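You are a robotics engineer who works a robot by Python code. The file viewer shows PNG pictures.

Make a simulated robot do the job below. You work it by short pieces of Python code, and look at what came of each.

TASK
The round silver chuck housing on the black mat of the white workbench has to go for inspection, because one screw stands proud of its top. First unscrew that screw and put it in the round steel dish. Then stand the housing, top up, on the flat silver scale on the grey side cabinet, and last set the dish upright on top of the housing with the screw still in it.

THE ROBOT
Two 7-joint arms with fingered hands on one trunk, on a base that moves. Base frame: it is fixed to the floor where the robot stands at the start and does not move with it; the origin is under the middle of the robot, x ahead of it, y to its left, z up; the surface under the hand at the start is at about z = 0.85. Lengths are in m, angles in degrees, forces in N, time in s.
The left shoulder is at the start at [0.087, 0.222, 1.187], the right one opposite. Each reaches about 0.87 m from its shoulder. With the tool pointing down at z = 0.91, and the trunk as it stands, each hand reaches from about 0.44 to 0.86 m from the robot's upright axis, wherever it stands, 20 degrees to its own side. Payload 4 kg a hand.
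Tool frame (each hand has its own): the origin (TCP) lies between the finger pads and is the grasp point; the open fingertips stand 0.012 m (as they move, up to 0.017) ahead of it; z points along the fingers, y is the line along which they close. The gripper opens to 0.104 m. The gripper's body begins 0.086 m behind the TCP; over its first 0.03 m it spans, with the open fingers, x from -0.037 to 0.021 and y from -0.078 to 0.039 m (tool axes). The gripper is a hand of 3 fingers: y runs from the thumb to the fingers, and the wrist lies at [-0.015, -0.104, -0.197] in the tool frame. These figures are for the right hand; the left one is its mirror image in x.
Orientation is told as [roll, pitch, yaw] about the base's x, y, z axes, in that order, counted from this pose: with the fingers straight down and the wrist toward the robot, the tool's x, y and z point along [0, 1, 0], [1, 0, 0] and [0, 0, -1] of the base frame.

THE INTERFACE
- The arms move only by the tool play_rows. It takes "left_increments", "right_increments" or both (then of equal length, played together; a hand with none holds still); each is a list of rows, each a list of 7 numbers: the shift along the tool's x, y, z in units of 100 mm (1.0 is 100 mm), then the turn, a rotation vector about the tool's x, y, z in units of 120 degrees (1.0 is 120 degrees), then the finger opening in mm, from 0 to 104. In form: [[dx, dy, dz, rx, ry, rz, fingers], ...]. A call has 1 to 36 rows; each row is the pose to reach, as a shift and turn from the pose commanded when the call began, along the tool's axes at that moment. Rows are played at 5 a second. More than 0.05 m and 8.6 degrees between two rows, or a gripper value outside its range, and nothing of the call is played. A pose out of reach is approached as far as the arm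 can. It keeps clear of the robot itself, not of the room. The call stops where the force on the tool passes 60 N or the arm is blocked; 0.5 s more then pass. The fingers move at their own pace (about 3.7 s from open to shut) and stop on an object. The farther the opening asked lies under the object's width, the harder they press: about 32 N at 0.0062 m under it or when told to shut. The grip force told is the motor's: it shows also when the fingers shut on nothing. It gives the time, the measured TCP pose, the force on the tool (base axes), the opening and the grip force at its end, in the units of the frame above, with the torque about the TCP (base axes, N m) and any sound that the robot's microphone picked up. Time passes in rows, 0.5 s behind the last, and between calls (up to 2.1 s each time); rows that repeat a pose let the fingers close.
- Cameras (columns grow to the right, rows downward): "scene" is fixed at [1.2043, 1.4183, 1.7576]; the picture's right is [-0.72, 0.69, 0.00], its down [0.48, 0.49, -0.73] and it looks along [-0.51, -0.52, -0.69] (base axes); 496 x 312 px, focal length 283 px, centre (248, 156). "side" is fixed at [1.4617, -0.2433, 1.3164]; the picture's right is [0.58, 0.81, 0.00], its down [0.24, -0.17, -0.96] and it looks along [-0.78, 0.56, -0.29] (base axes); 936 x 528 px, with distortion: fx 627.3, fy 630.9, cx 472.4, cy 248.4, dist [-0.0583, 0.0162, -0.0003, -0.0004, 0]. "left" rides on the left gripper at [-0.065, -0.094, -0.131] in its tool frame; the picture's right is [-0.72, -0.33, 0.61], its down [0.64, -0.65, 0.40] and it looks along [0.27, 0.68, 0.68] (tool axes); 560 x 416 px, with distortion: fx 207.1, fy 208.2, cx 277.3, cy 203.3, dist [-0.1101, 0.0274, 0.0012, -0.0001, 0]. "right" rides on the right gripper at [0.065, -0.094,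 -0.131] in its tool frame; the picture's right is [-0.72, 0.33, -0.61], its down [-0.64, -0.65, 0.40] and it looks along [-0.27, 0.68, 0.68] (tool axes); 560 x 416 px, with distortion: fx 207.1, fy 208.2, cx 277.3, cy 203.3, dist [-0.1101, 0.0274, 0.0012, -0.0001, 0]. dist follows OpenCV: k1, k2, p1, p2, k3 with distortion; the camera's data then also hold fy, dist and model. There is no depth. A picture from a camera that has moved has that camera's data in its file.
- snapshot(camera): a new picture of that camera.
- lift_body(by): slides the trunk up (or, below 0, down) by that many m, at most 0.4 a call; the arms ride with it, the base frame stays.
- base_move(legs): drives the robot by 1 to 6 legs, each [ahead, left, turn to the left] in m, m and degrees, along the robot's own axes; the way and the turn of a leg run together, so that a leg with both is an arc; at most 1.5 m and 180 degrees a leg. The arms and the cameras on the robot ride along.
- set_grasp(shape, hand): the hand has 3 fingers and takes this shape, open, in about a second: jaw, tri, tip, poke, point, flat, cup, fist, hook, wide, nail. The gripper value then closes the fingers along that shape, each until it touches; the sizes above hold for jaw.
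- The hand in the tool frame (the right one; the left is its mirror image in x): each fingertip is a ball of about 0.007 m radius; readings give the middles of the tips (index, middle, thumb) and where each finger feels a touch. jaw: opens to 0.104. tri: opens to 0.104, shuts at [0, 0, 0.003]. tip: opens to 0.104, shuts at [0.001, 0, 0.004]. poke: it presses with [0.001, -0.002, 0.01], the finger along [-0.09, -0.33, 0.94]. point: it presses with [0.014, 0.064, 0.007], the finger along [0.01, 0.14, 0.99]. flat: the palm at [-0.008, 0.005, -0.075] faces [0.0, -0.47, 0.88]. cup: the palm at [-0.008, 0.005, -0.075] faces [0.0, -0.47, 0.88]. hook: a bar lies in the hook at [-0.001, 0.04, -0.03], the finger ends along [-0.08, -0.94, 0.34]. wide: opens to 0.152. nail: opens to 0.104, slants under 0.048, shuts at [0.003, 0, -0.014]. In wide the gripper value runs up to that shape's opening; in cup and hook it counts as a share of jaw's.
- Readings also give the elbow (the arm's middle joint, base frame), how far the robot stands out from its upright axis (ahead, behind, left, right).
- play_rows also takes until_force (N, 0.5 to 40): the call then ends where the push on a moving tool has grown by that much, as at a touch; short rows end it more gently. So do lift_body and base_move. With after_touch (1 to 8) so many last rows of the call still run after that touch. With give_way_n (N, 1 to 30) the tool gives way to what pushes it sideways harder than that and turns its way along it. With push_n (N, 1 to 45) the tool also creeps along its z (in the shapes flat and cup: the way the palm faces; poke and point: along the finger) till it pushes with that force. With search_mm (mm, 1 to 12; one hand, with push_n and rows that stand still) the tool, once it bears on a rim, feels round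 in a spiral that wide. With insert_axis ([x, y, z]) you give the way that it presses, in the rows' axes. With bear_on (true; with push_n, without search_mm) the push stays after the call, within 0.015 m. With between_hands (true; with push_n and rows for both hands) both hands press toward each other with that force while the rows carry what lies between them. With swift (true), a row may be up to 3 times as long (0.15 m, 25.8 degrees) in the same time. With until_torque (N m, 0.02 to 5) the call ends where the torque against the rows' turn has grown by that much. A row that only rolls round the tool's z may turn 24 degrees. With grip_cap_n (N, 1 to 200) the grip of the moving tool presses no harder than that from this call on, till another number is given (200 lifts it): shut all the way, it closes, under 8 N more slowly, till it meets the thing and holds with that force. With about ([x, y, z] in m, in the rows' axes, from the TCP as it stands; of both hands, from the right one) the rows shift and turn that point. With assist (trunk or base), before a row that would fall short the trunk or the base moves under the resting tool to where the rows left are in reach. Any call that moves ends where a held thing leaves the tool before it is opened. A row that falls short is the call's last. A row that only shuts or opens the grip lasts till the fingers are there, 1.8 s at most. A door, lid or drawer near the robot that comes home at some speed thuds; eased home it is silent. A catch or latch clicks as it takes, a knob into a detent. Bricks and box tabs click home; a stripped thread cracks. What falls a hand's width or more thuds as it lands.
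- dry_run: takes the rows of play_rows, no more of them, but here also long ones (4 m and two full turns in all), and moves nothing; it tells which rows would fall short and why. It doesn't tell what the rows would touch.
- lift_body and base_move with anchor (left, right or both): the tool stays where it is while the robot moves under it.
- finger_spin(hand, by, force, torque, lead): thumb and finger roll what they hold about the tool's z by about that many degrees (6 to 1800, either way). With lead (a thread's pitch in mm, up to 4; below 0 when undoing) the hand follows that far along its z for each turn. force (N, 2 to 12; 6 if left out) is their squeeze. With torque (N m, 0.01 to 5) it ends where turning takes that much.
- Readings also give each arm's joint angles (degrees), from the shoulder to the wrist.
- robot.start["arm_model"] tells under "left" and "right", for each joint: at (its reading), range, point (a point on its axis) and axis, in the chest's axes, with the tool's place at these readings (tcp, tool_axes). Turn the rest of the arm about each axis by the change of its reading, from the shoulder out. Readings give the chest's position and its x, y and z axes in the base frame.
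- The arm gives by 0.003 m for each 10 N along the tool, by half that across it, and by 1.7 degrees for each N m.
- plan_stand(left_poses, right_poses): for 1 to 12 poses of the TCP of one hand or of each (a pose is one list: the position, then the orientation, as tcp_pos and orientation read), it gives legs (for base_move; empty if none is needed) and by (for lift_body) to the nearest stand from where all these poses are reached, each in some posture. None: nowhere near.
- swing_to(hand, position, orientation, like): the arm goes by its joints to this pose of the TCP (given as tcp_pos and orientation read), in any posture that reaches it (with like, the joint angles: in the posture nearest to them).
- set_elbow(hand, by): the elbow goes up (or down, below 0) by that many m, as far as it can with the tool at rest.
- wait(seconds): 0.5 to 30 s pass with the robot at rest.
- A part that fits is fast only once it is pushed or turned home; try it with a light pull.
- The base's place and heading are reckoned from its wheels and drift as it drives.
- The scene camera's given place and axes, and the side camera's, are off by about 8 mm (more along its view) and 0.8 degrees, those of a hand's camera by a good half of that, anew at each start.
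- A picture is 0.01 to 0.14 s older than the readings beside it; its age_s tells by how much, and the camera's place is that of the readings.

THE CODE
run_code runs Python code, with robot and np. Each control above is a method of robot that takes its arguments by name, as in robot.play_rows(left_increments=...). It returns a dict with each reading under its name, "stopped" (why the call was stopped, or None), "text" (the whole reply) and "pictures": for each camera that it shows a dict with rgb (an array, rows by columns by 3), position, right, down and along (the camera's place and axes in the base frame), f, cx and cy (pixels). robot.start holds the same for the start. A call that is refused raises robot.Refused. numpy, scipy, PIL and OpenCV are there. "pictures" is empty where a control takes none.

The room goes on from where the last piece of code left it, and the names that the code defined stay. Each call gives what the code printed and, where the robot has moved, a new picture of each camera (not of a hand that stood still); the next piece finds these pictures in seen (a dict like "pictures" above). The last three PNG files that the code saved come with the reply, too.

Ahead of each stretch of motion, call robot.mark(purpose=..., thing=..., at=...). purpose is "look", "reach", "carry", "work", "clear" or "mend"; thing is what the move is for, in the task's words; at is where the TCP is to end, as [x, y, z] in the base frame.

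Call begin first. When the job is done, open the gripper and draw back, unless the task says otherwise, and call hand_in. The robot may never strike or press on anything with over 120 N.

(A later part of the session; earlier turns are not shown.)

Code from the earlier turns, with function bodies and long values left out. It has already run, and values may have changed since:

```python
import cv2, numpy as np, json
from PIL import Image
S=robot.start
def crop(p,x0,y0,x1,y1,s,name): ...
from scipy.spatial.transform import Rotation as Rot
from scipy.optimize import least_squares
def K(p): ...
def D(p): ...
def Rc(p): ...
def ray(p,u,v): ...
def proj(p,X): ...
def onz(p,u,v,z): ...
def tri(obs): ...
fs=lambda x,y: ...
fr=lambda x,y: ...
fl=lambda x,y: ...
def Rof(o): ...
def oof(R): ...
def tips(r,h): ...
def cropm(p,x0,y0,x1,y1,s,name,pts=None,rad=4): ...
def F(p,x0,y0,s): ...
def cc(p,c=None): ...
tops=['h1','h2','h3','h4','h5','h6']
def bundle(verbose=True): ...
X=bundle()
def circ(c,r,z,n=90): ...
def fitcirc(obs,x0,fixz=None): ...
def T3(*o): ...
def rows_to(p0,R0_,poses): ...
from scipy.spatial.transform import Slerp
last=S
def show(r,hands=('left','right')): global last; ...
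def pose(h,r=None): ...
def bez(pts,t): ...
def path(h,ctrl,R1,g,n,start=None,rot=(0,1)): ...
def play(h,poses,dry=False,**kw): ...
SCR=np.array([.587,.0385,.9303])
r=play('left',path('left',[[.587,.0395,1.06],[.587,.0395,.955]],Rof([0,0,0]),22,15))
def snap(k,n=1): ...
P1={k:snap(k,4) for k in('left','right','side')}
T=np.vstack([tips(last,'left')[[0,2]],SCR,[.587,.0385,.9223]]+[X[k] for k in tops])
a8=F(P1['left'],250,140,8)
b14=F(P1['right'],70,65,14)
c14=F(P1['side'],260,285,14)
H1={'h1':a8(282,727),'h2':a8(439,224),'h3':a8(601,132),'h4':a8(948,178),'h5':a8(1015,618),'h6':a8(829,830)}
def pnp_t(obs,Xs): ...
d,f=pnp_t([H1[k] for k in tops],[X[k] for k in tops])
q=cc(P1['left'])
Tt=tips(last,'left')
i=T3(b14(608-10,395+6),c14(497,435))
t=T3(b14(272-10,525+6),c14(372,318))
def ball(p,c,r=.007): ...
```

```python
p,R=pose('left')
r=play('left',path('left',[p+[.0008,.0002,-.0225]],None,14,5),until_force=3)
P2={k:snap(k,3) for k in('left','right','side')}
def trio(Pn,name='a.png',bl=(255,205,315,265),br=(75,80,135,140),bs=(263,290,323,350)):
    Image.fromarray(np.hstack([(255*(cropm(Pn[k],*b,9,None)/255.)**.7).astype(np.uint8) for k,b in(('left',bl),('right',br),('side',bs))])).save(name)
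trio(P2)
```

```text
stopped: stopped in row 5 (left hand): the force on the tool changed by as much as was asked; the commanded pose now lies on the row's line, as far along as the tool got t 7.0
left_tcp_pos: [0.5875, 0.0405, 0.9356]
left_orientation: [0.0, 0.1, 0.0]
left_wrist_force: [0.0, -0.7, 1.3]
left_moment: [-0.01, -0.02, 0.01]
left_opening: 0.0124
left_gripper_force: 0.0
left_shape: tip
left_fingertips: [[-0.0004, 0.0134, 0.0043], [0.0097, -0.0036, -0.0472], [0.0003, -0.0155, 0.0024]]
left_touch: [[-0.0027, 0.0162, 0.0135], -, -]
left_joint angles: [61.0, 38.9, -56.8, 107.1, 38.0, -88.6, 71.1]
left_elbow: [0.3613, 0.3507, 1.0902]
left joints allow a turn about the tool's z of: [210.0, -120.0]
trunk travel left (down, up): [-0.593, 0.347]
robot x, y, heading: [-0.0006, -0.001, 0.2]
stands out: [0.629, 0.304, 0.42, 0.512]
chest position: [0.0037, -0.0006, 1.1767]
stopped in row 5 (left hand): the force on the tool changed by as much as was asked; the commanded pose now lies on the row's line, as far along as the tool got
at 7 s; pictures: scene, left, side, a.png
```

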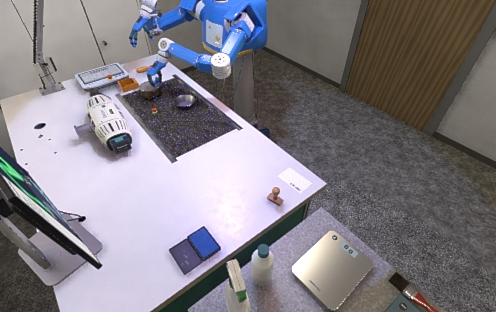

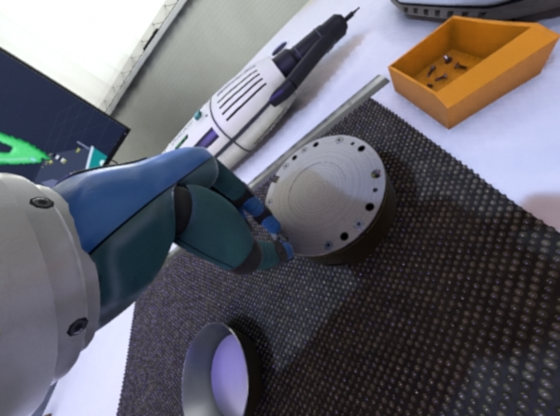

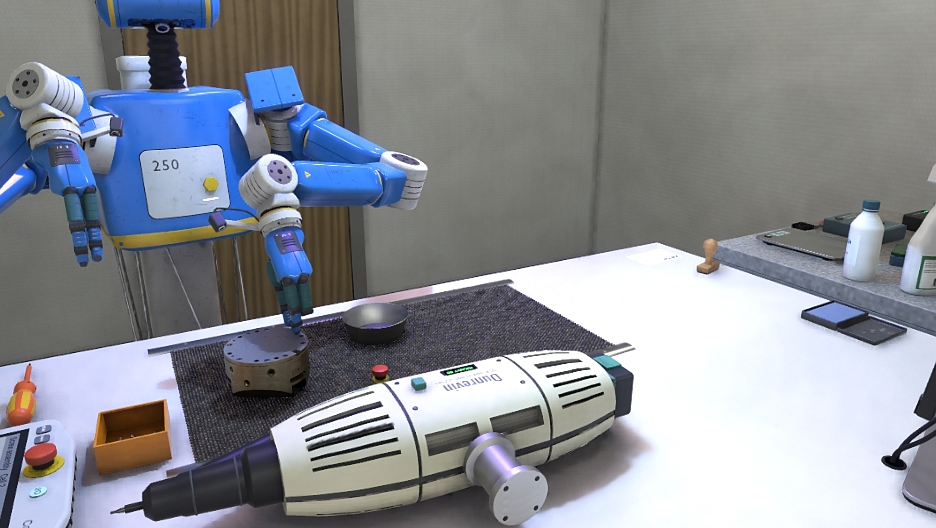

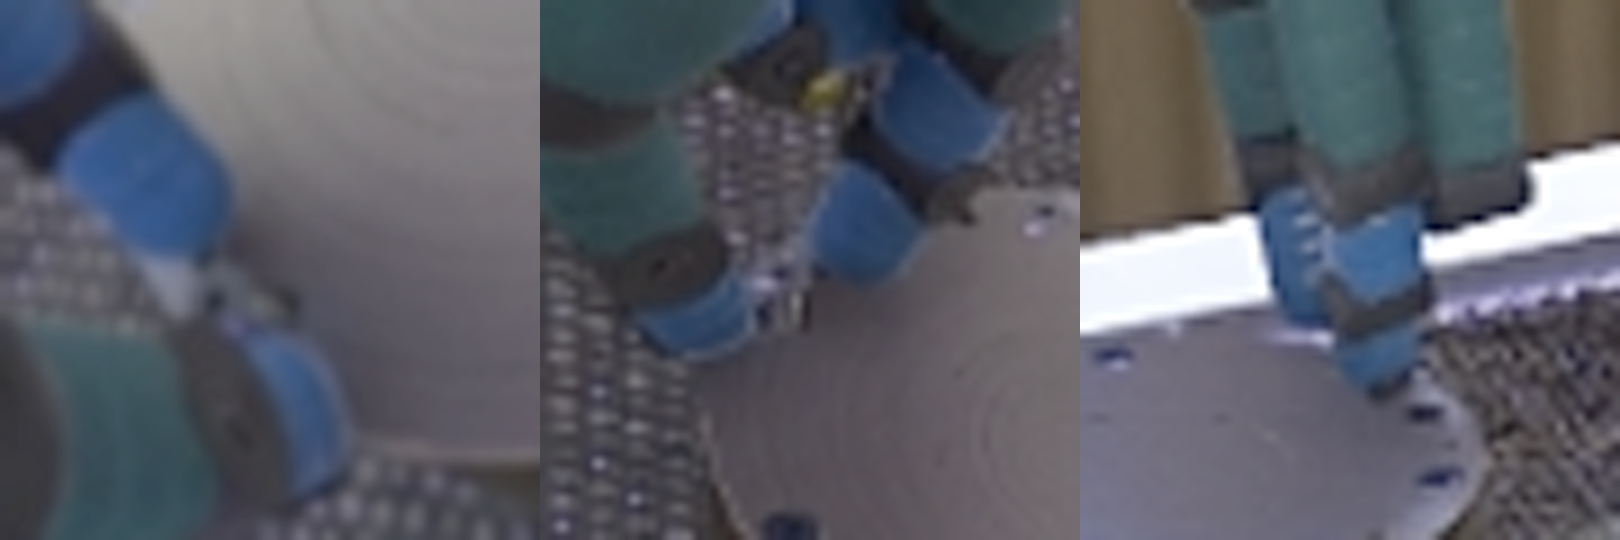

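```python
robot.mark(purpose='work',thing='screw',at=[.5875,.0405,.94])
r=robot.finger_spin(hand='left',by=-1080,lead=-0.7); show(r,('left',))
P3={k:snap(k,3) for k in('left','right','side')}; trio(P3)
```

```text
stopped: the grip shut on nothing t 14.0
left_tcp_pos: [0.5868, 0.0386, 0.9406]
left_orientation: [0.0, 0.0, 100.2]
left_wrist_force: [-0.1, -1.0, 0.6]
left_mean force: [0.08, 0.02, 1.0]
left_moment: [-0.01, 0.01, -0.01]
left_opening: 0.0001
left_gripper_force: 8.8
left_shape: tip
left_fingertips: [[-0.0019, 0.0017, 0.0034], [0.0094, -0.003, -0.0485], [0.0016, -0.0084, 0.0039]]
left_joint angles: [88.6, 18.8, -82.0, 64.0, 81.3, -116.5, 160.1]
left_elbow: [0.4115, 0.2001, 1.1881]
trunk travel left (down, up): [-0.593, 0.347]
robot x, y, heading: [-0.0006, -0.001, 0.2]
stands out: [0.689, 0.304, 0.311, 0.512]
chest position: [0.0041, -0.0008, 1.1773]
fingers rolled: -100.0
strokes: 2
stopped: the grip shut on nothing
at 14 s; pictures: scene, left, side, a.png
```

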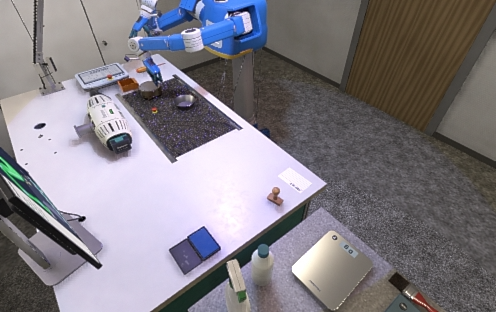

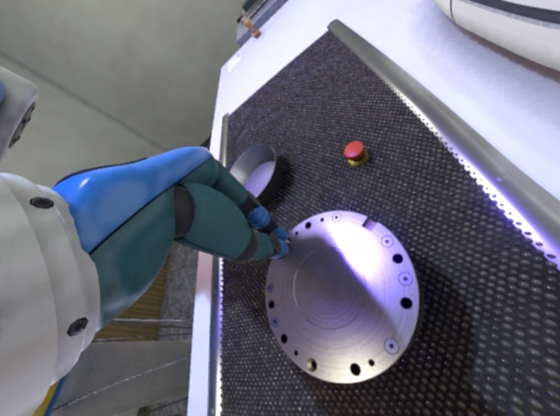

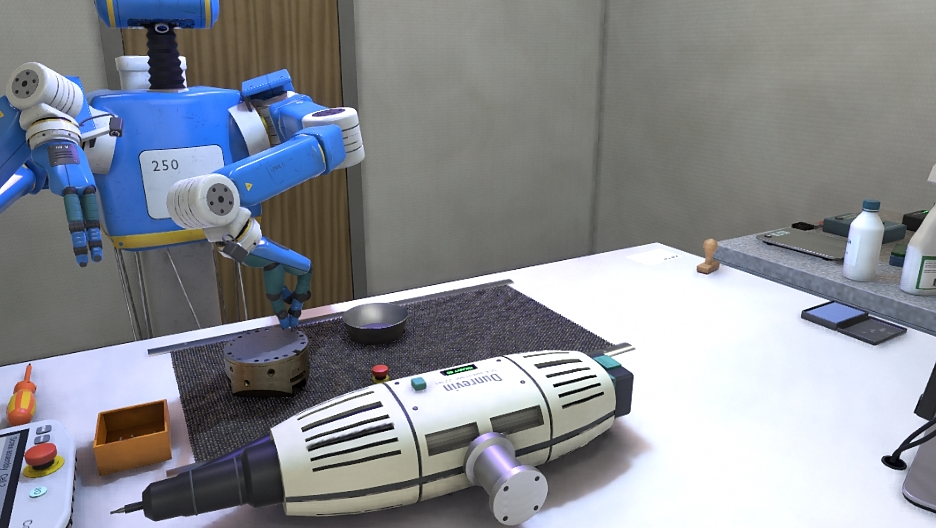

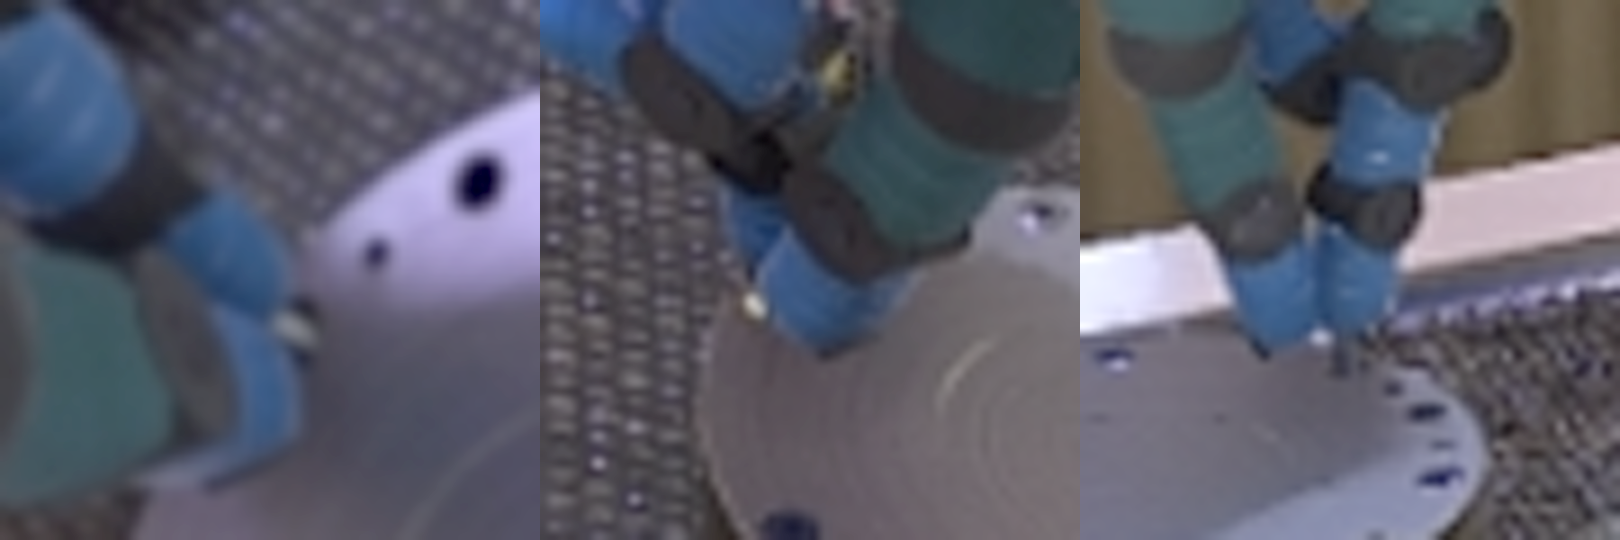

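```python
def blobs(p,Xs,win=4):
    g=cv2.cvtColor(p['rgb'],cv2.COLOR_RGB2GRAY).astype(float); out=[]
    for x in Xs:
        u,v=proj(cc(p),x)[0]
        gb=cv2.GaussianBlur(g,(0,0),1.5); iu,iv=int(round(u)),int(round(v))
        w=gb[iv-win:iv+win+1,iu-win:iu+win+1]; j,i=np.unravel_index(w.argmin(),w.shape); iu+=i-win;iv+=j-win
        w=g[iv-8:iv+9,iu-8:iu+9]; lo=g[iv,iu]; hi=np.percentile(w,75); th=(lo+hi)/2
        n,lab=cv2.connectedComponents((w<th).astype(np.uint8)); m=(lab==lab[8,8])*(th-w).clip(0)
        yy,xx=np.mgrid[-8:9,-8:9]; out.append((p,iu+(m*xx).sum()/m.sum(),iv+(m*yy).sum()/m.sum()))
    return out
Xs=[X[k] for k in tops]
for n,Pn in(('P1',P1),('P2',P2),('P3',P3)):
    sel=Xs if n!='P2' else Xs[1:]
    d,f=pnp_t(blobs(Pn['left'],sel),sel); print(n,d,np.round(f,1))
print([np.round(np.array(a[1:])-b[1:],2).tolist() for a,b in zip(blobs(P3['side'],Xs[:4],2),blobs(P1['side'],Xs[:4],2))])
SCR=np.array([.5873,.0387,.9311])
q=cc(P3['left']); q['position']=q['position']+d
T=np.vstack([tips(last,'left')[[0,2]]+d,SCR,[.5873,.0387,.9223]]+Xs); print(T[:2])
cropm(q,255,205,325,275,14,'a.png',T)
cropm(cc(P3['side']),260,295,330,365,14,'b.png',T)
cropm(P2['left'],410,45,470,95,16,'c.png')
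```

```text
P1 [-0.0001 -0.0015 -0.0009] [ 0.   0.1 -0.1  0.1 -0.1  0.1 -0.1 -0.   0.2 -0.2  0.1 -0. ]
P2 [-0.     -0.0001 -0.0015] [-0.1  0.1 -0.3  0.2 -0.1  0.1  0.3 -0.2  0.  -0. ]
P3 [ 0.0005 -0.0027 -0.0018] [ 0.1 -0.1 -0.2 -0.1 -0.1 -0.4 -0.   0.1  0.1  0.4  0.1  0.2]
[[-5.3, 4.49], [0.01, 0.07], [0.01, -0.01], [0.08, 0.0]]
[[0.5889 0.0379 0.9354]
 [0.5872 0.0273 0.9349]]
at 14 s; pictures: a.png, b.png, c.png
```

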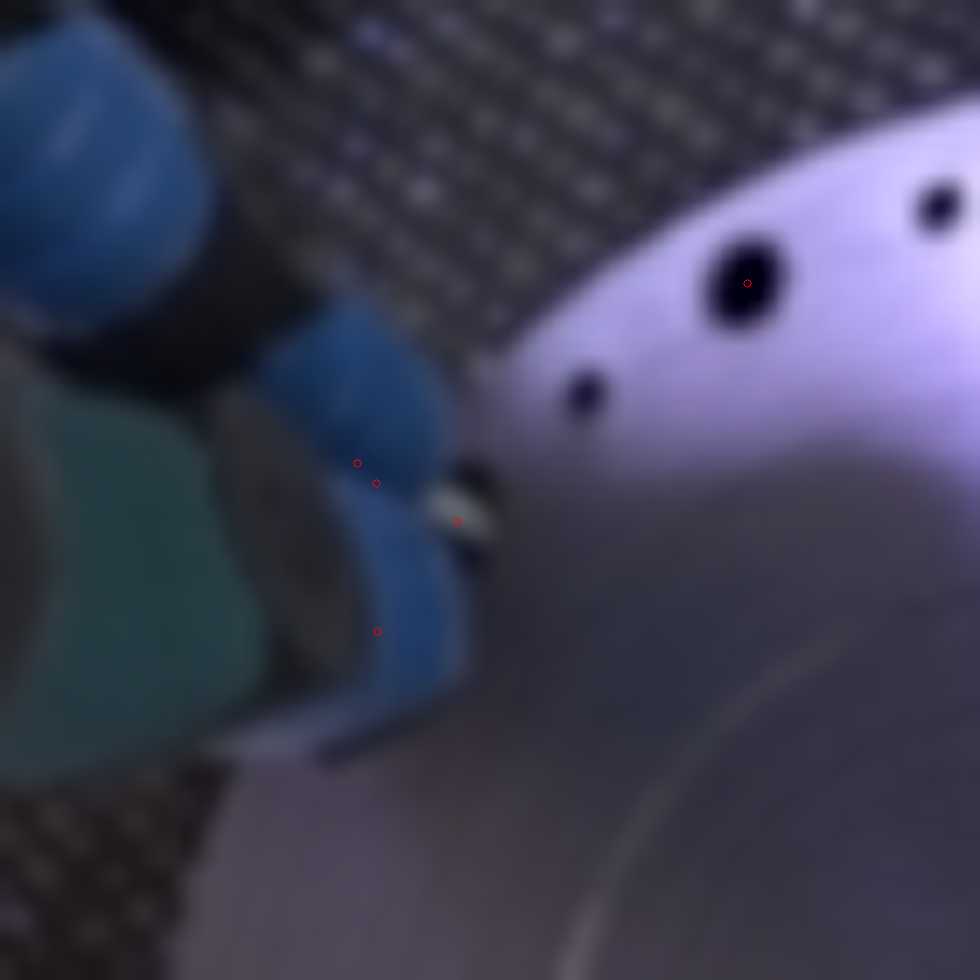

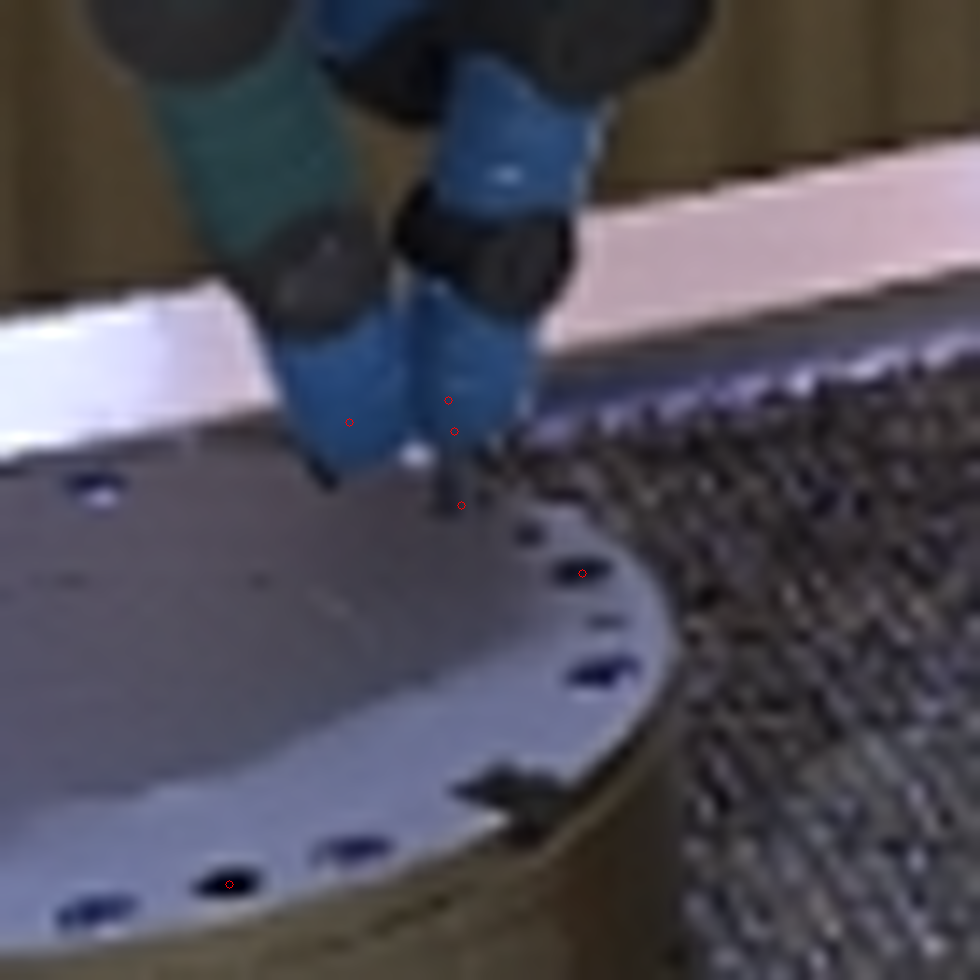

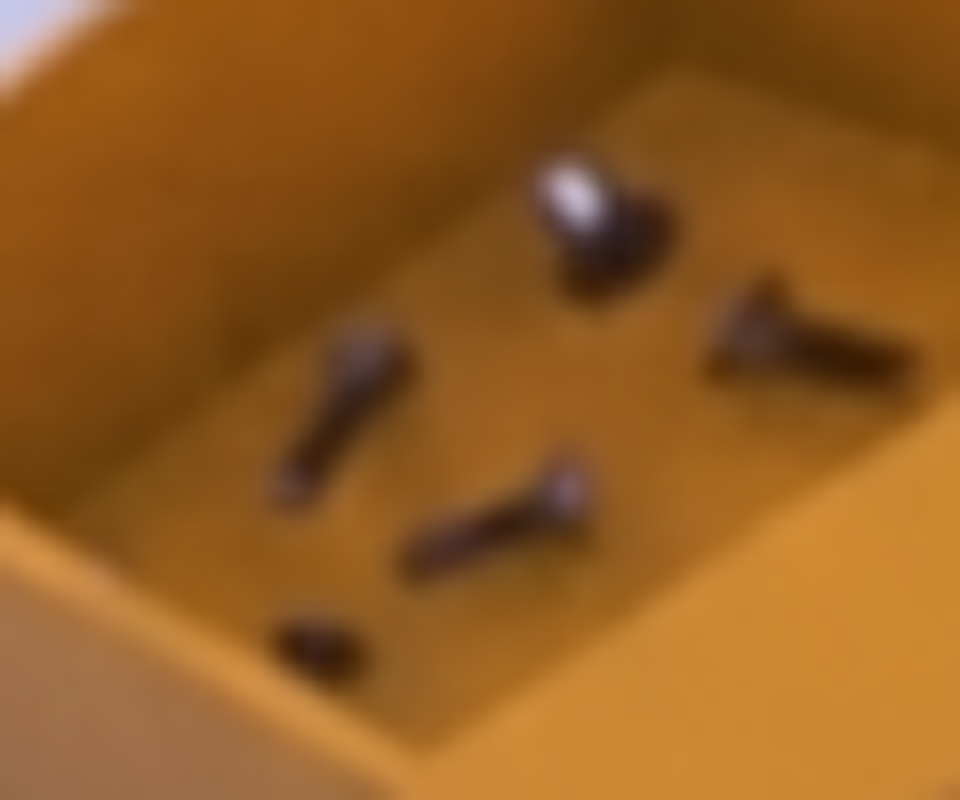

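```python
def yawrows(h,yaws,g,shift=None):
    p0,R=pose(h); y0=YAW; rows=[]
    for i,y in enumerate(yaws):
        s=np.zeros(3) if shift is None else np.array(shift[i])
        rows.append([*map(float,R.T@s/.1),0.,0.,float(-(y-y0)/120),float(g[i] if hasattr(g,'__len__') else g)])
    return rows
YAW=100.2
print(robot.dry_run(left_increments=yawrows('left',np.linspace(80,-200,15),18))['text'])
print(robot.dry_run(left_increments=yawrows('left',np.r_[np.linspace(80,-160,13),np.linspace(-140,80,12)],18))['text'])
AM=S['arm_model']
def fk(h,q,r=None):
    m=AM[h]; Rr=np.eye(3); t=np.zeros(3); pts=[]
    for a,pt,ax,qi in zip(m['at'],m['point'],m['axis'],q):
        pt=np.array(pt); pts.append(Rr@pt+t)
        Ri=Rot.from_rotvec(np.array(ax)/np.linalg.norm(ax)*np.radians(qi-a)).as_matrix()
        t=Rr@(pt-Ri@pt)+t; Rr=Rr@Ri
    r=r or last; Cx=np.array(r['chest axes']).T; c=np.array(r['chest position'])
    return Cx@(Rr@m['tcp']+t)+c, Cx@Rr@np.array(m['tool_axes']).T, [Cx@p+c for p in pts]
def ik(h,p,R,q0,r=None):
    rg=np.array(AM[h]['range']); q0=np.clip(q0,rg[:,0]+.1,rg[:,1]-.1)
    def res(q):
        a,b,_=fk(h,q,r); return np.r_[(a-p)*1000,Rot.from_matrix(b@R.T).as_rotvec(degrees=True)*3,(q-q0)*.01]
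    o=least_squares(res,q0,bounds=(rg[:,0],rg[:,1])); return o.x,np.linalg.norm(o.fun[:6])
q=np.array(last['left_joint angles']); print(fk('left',q)[0],oof(fk('left',q)[1]))
for y in range(80,-201,-20):
    q,e=ik('left',np.array([.587,.039,.935]),Rof([0,0,y]),q); print(y,np.round(q),round(e,2),fk('left',q)[2][3])
```

```text
every row is in reach
left fingertips at the last pose, as now bent (base frame): [[0.586, 0.042, 0.938], [0.587, 0.03, 0.989], [0.593, 0.034, 0.937]]
every row is in reach
left fingertips at the last pose, as now bent (base frame): [[0.588, 0.04, 0.938], [0.577, 0.037, 0.989], [0.582, 0.032, 0.937]]
[0.5847 0.0403 0.944 ] [ -0.019   -0.1217 100.1834]
80 [  89.   23.  -86.   75.   75. -110.  148.] 0.0 [0.4133 0.2202 1.1977]
60 [  90.   28.  -88.   86.   69. -102.  135.] 0.0 [0.4117 0.2476 1.2113]
40 [ 91.  34. -90.  96.  62. -92. 123.] 0.0 [0.4067 0.278  1.2233]
20 [ 91.  40. -92. 103.  57. -81. 109.] 0.0 [0.3978 0.3106 1.2323]
0 [ 91.  46. -93. 107.  54. -67.  92.] 0.0 [0.3858 0.3418 1.238 ]
-20 [ 90.  51. -94. 107.  57. -51.  72.] 0.0 [0.3738 0.3658 1.2426]
-40 [ 90.  54. -95. 104.  70. -38.  42.] 0.0 [0.3663 0.3791 1.2433]
-60 [ 82.  54. -86.  97.  93. -38.  -1.] 0.01 [0.3642 0.3885 1.2116]
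-80 [ 76.  50. -76.  88. 109. -50. -36.] 0.0 [0.3695 0.3796 1.1779]
-100 [ 75.  44. -71.  77. 117. -65. -61.] 0.0 [0.3817 0.3531 1.1605]
-120 [ 76.  37. -70.  65. 121. -80. -82.] 0.0 [0.396  0.3145 1.1555]
-140 [  79.   29.  -71.   52.  121.  -94. -102.] 0.0 [0.4071 0.2677 1.1576]
-160 [  83.   20.  -74.   40.  118. -106. -122.] 0.0 [0.4115 0.2175 1.163 ]
-180 [  86.   13.  -78.   30.  113. -114. -143.] 0.0 [0.4087 0.1726 1.1678]
-200 [  91.   10.  -93.   29.  118. -115. -163.] 0.01 [0.4053 0.1483 1.1827]
at 14 s; pictures: scene, side
```

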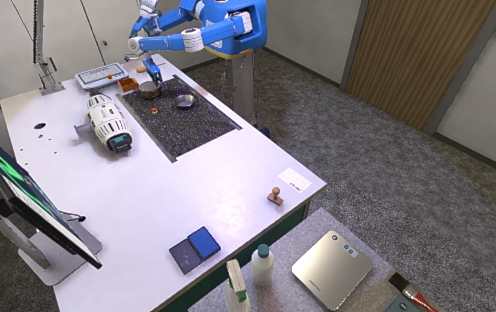

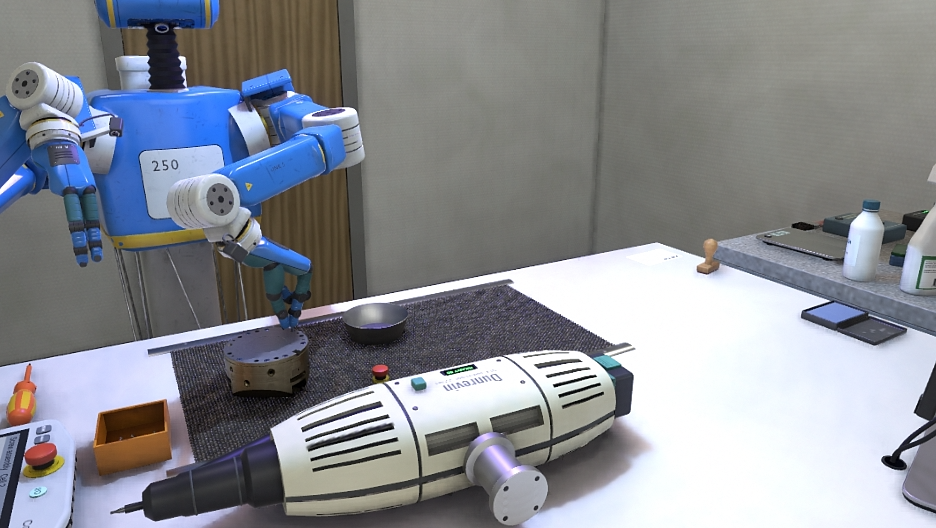

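```python
robot.mark(purpose='mend',thing='screw',at=[.5873,.040,.935])
yaws=[99,95,87,72,53,33,13,-7,-27,-47,-67,-87,-105,-120,-130]
n=len(yaws)
sh=[np.array([.0003,.0015,.002])*min(1,(i+1)/2) for i in range(n)]
r=robot.play_rows(left_increments=yawrows('left',yaws,20,sh)); show(r,('left',)); YAW=-130
def locate(p,verbose=True):
    q=cc(p); sel=[]
    for x in Xs:
        u,v=proj(q,x)[0]
        if HM[int(np.clip(v,0,415)),int(np.clip(u,0,559))]==0 and 14<u<545 and 14<v<401: sel.append(x)
    if len(sel)<2: print('few holes',len(sel)); return None
    d,f=pnp_t(blobs(p,sel,5),sel)
    if verbose: print('true-read',d,'n',len(sel),'res',np.round(np.abs(f).max(),2))
    return d
HM=np.zeros((416,560),np.uint8)
cv2.fillPoly(HM,[np.array([[0,160],[60,165],[205,133],[255,175],[290,215],[310,255],[295,280],[240,292],[180,260],[100,340],[50,415],[0,415]])],1)
P4={k:snap(k,3) for k in('left','right','side')}; trio(P4); d=locate(P4['left'])
```

```text
stopped: None t 17.8
left_tcp_pos: [0.587, 0.0411, 0.944]
left_orientation: [-0.1, -0.3, -130.2]
left_wrist_force: [-0.4, 0.0, 0.6]
left_moment: [0.0, -0.02, 0.0]
left_opening: 0.0193
left_gripper_force: 0.0
left_shape: tip
left_fingertips: [[-0.0009, 0.0165, 0.004], [0.0091, -0.0044, -0.0467], [0.0002, -0.0184, 0.0034]]
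left_joint angles: [79.2, 34.0, -71.7, 59.7, 123.6, -86.8, -91.9]
left_elbow: [0.3968, 0.2955, 1.1648]
left joints allow a turn about the tool's z of: [80.0, -250.0]
trunk travel left (down, up): [-0.593, 0.347]
robot x, y, heading: [-0.0006, -0.001, 0.2]
stands out: [0.728, 0.304, 0.364, 0.512]
chest position: [0.0043, -0.0003, 1.1774]
true-read [ 0.0033 -0.003  -0.0012] n 2 res 0.03
at 18 s; pictures: scene, left, side, a.png
```

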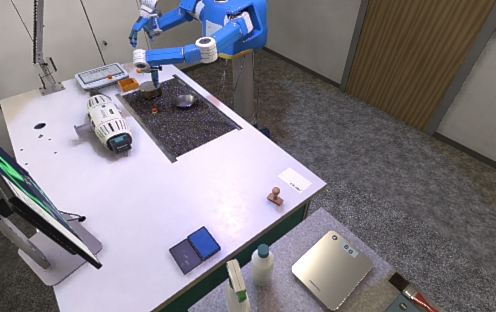

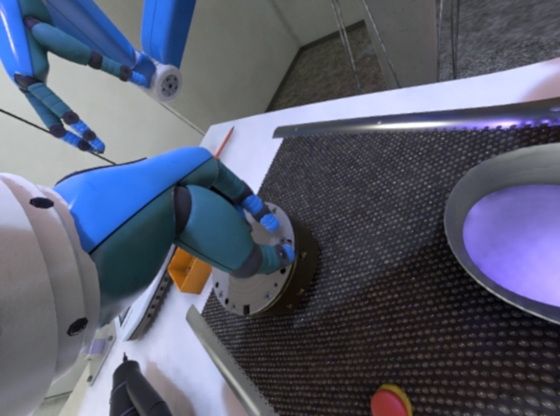

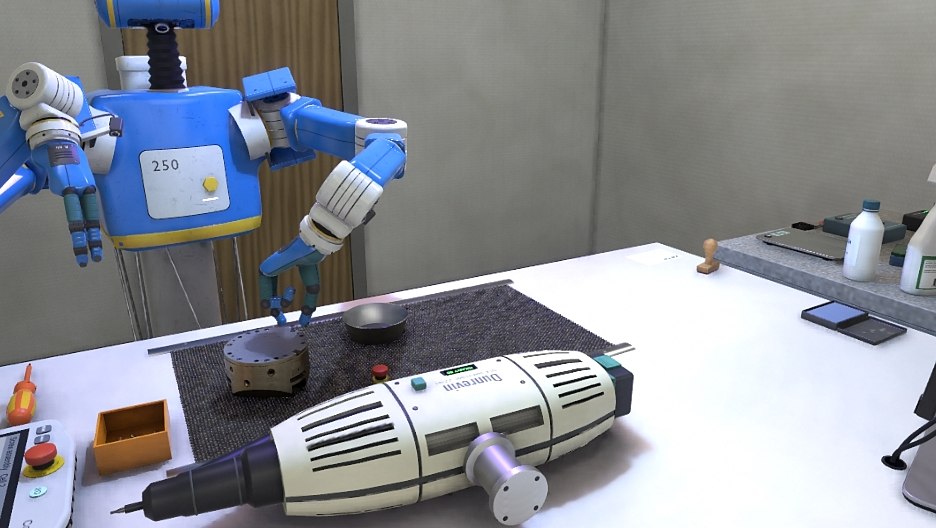

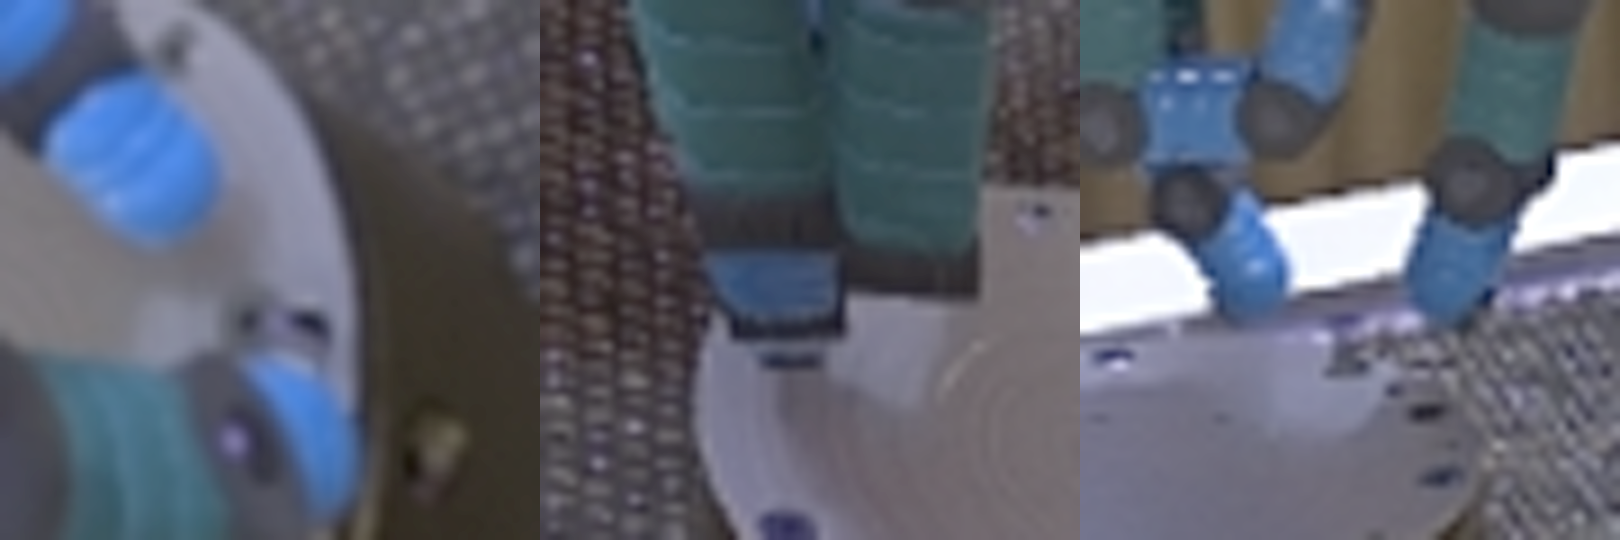

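```python
tl=lambda Pn:F(Pn['left'],255,205,9); tr=lambda Pn:F(Pn['right'],75-60,80,9); ts=lambda Pn:F(Pn['side'],263-120,290,9)
Tt=tips(last,'left'); print(Tt)
dr,f=pnp_t(blobs(P4['right'],Xs[1:],3),Xs[1:]); print('right cam',dr,np.round(f,1))
qr=cc(P4['right']); qr['position']=qr['position']+dr
i=tri([(qr,*tr(P4)(778,278)[1:]),(cc(P4['side']),*ts(P4)(1250,280)[1:])]); print(i,i[0]-Tt[0])
ql=cc(P4['left']); ql['position']=ql['position']+d
print('head',onz(ql,*tl(P4)(252,322)[1:],.9313),'foot',onz(ql,*tl(P4)(302,338)[1:],.9223))
T=np.vstack([SCR,[.5873,.0387,.9223]]+Xs)
for p,box,s,n in((ql,(205,195,325,325),8,'a.png'),(qr,(70,75,140,145),12,'b.png'),(cc(P4['side']),(265,295,325,350),14,'c.png')):
    cropm(p,*box,s,n,np.vstack([ball(p,Tt[0]+d),ball(p,Tt[2]+d),T]),3)
```

```text
[[0.5756 0.0291 0.9401]
 [0.597  0.0387 0.9907]
 [0.599  0.055  0.9405]]
right cam [ 0.0051  0.0044 -0.0114] [-2.2  2.7  1.3 -1.2  1.4 -0.3  0.2 -0.2 -0.7 -0.7]
(array([0.5788, 0.0269, 0.9396]), [array([0.7, 0.9]), array([ 0.6, -0.6])]) [ 0.0032 -0.0021 -0.0005]
head [0.5878 0.0393 0.9313] foot [0.587  0.0387 0.9223]
at 18 s; pictures: a.png, b.png, c.png
```

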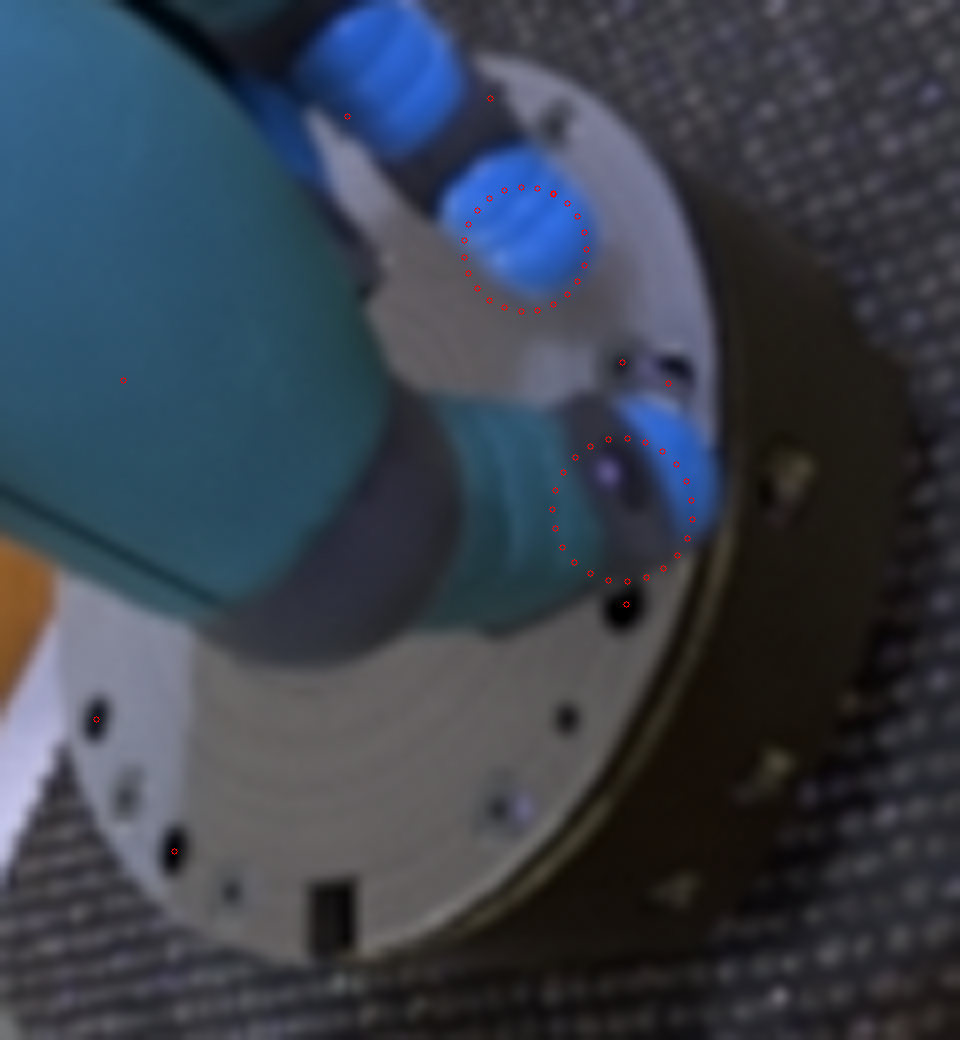

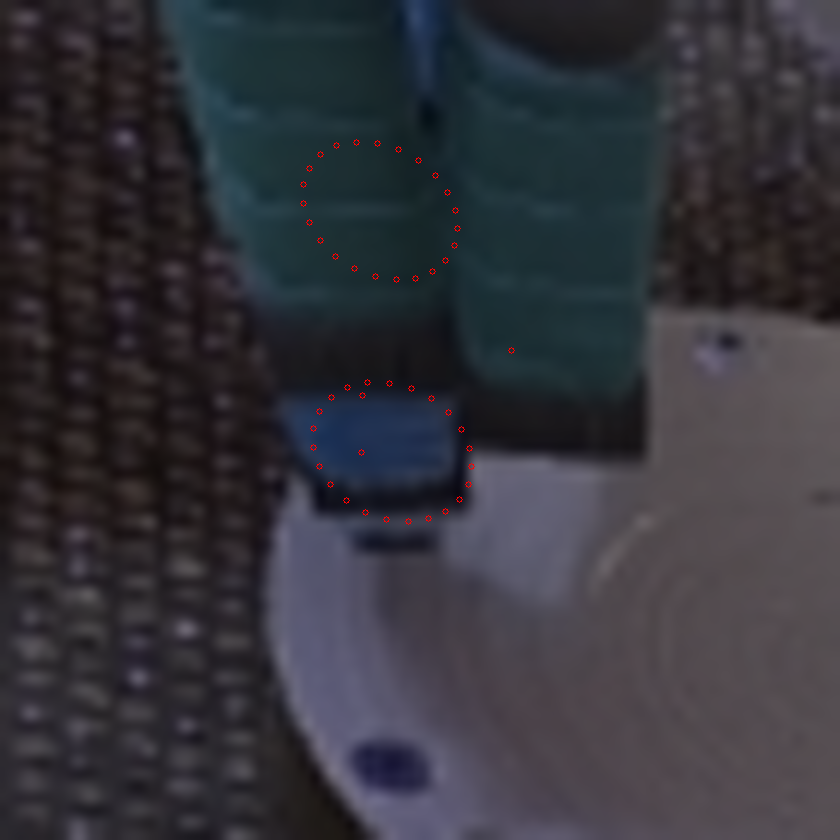

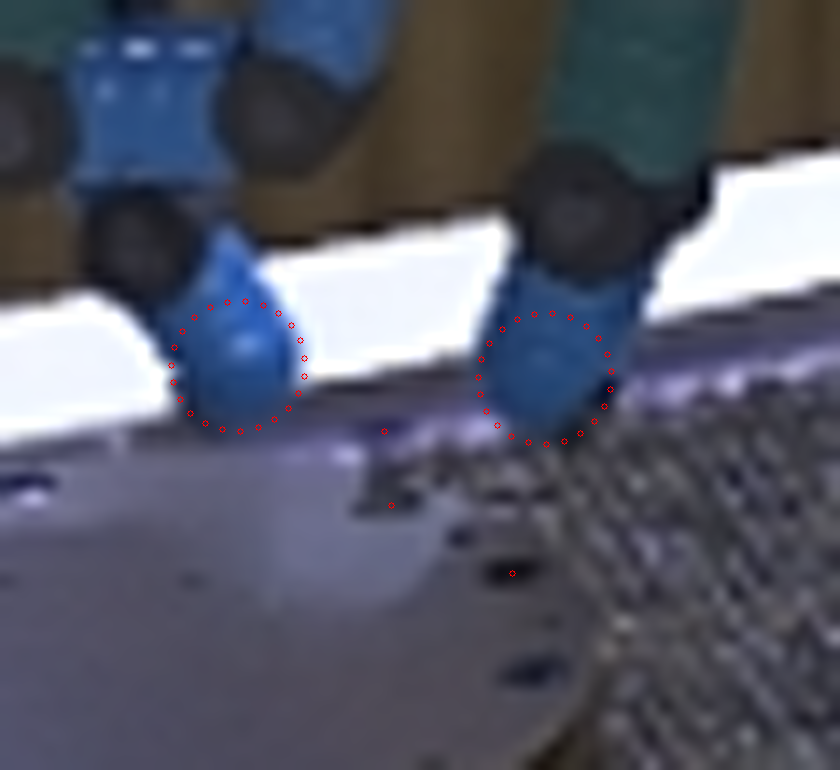

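```python
p,R=pose('left')
r=play('left',path('left',[p+[-.0025,-.0006,-.002],p+[-.0025,-.0006,-.0083]],None,13,3),until_force=3)
p,R=pose('left')
r=play('left',[(p,R,0)]*4,grip_cap_n=8)
P5={k:snap(k,3) for k in('left','right','side')}; trio(P5); d=locate(P5['left'])
```

```text
stopped: stopped in row 3 (left hand): the force on the tool changed by as much as was asked; the commanded pose now lies on the row's line, as far along as the tool got t 19.2
left_tcp_pos: [0.5851, 0.0408, 0.9376]
left_orientation: [-0.1, 0.0, -130.1]
left_wrist_force: [1.0, 0.7, 2.3]
left_moment: [-0.03, -0.01, 0.0]
left_opening: 0.0111
left_gripper_force: 5.1
left_shape: tip
left_fingertips: [[-0.0009, 0.0069, 0.0021], [0.009, -0.0028, -0.0511], [-0.0009, -0.0083, 0.002]]
left_touch: [[-0.0005, 0.0032, 0.0042], -, [0.0014, -0.0028, 0.0048]]
left_joint angles: [78.5, 34.0, -71.7, 60.3, 123.0, -86.2, -91.6]
left_elbow: [0.3997, 0.2992, 1.1645]
left joints allow a turn about the tool's z of: [80.0, -250.0]
trunk travel left (down, up): [-0.593, 0.347]
robot x, y, heading: [-0.0006, -0.001, 0.2]
stands out: [0.725, 0.304, 0.366, 0.512]
chest position: [0.0029, -0.0015, 1.1766]
stopped in row 3 (left hand): the force on the tool changed by as much as was asked; the commanded pose now lies on the row's line, as far along as the tool got
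stopped: None t 20.5
left_tcp_pos: [0.5852, 0.0405, 0.9385]
left_orientation: [0.0, 0.0, -130.1]
left_wrist_force: [-0.5, 1.1, 2.3]
left_mean force: [-0.06, 0.87, 2.46]
left_moment: [0.02, 0.03, 0.0]
left_opening: 0.0068
left_gripper_force: 5.1
left_shape: tip
left_fingertips: [[-0.0025, 0.0063, 0.0024], [0.0092, -0.0026, -0.0554], [-0.0018, -0.008, 0.0027]]
left_touch: [[0.0001, 0.002, 0.0063], -, [-0.0003, -0.0031, 0.0067]]
left_joint angles: [78.6, 34.0, -71.7, 60.3, 123.1, -86.2, -91.6]
left_elbow: [0.3997, 0.2992, 1.1645]
left joints allow a turn about the tool's z of: [80.0, -250.0]
trunk travel left (down, up): [-0.593, 0.347]
robot x, y, heading: [-0.0006, -0.001, 0.2]
stands out: [0.725, 0.304, 0.366, 0.512]
chest position: [0.0026, -0.0014, 1.1766]
true-read [ 0.0039 -0.0048 -0.0019] n 2 res 0.04
at 21 s; pictures: scene, left, side, a.png
```

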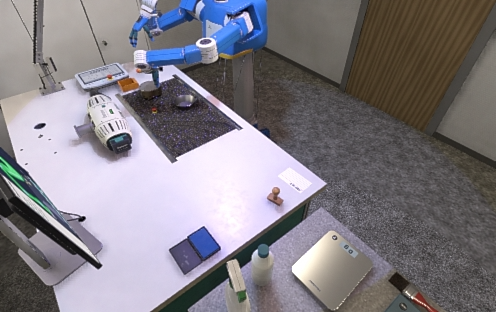

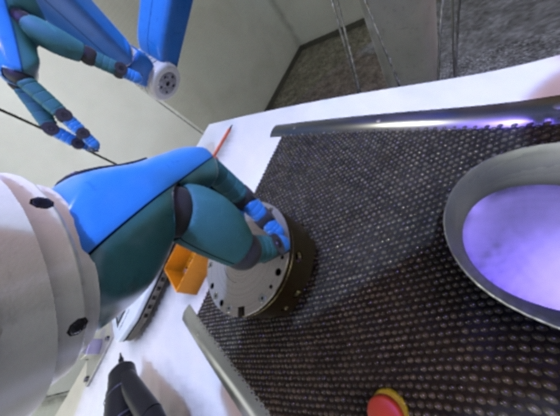

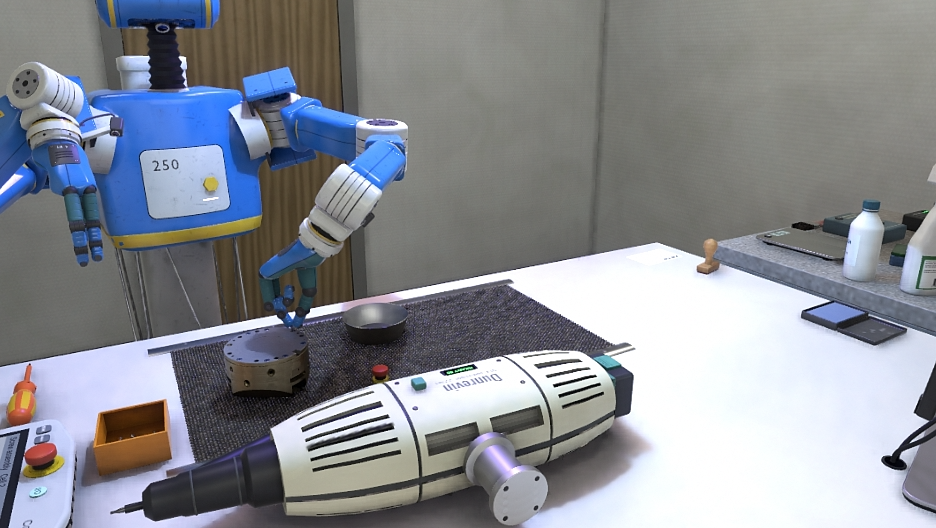

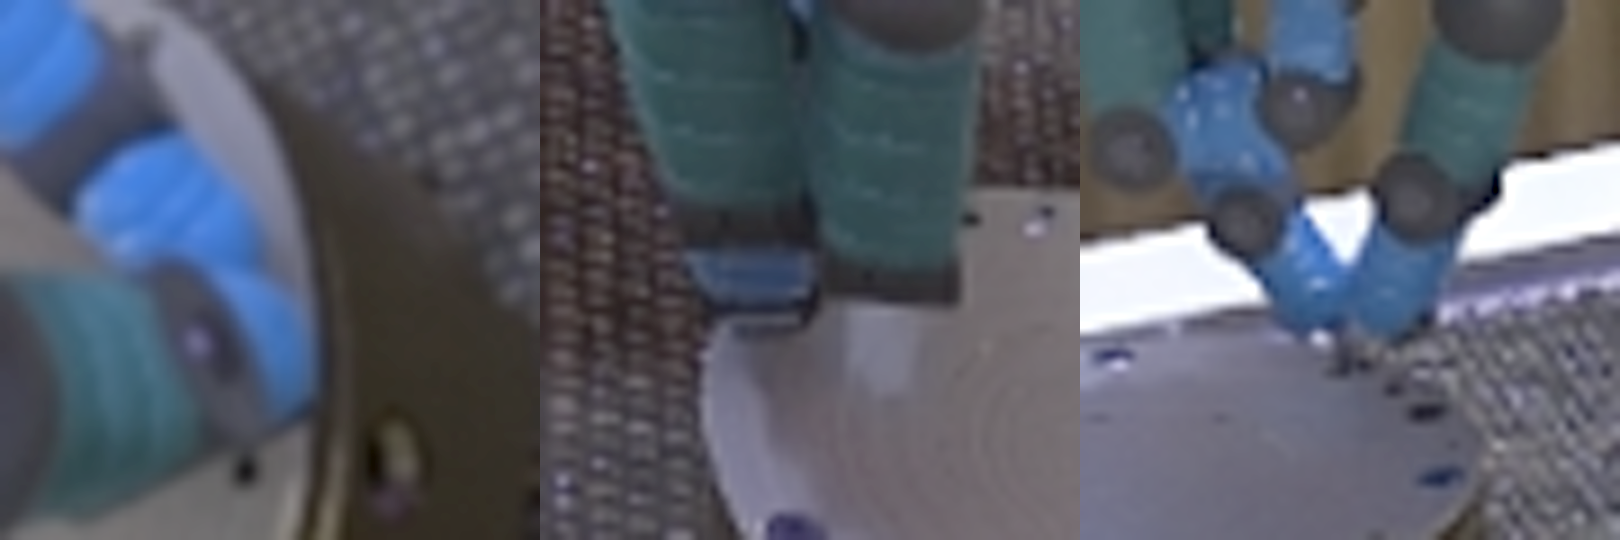

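```python
p,R=pose('left')
r=play('left',[(p,R,18),(p+[.0004,-.0004,0],R,18),(p+[.0008,-.0008,-.001],R,18),(p+[.0008,-.0008,-.0028],R,18),(p+[.0008,-.0008,-.0037],R,18)])
P6={k:snap(k,3) for k in('left','right','side')}; trio(P6)
```

```text
stopped: None t 22.7
left_tcp_pos: [0.585, 0.0396, 0.9361]
left_orientation: [-0.1, -0.2, -130.2]
left_wrist_force: [-0.3, 0.2, 4.4]
left_moment: [-0.05, 0.03, 0.01]
left_opening: 0.0165
left_gripper_force: 0.0
left_shape: tip
left_fingertips: [[0.0004, 0.015, 0.0041], [0.0084, -0.0042, -0.0482], [0.0002, -0.0164, 0.0028]]
left_touch: [[-0.0029, 0.0174, 0.0116], -, -]
left_joint angles: [78.4, 33.6, -71.7, 59.8, 123.0, -86.2, -91.9]
left_elbow: [0.3994, 0.2969, 1.1593]
left joints allow a turn about the tool's z of: [80.0, -250.0]
trunk travel left (down, up): [-0.593, 0.347]
robot x, y, heading: [-0.0006, -0.001, 0.2]
stands out: [0.726, 0.304, 0.364, 0.512]
chest position: [0.0025, -0.0016, 1.1767]
at 23 s; pictures: scene, left, side, a.png
```

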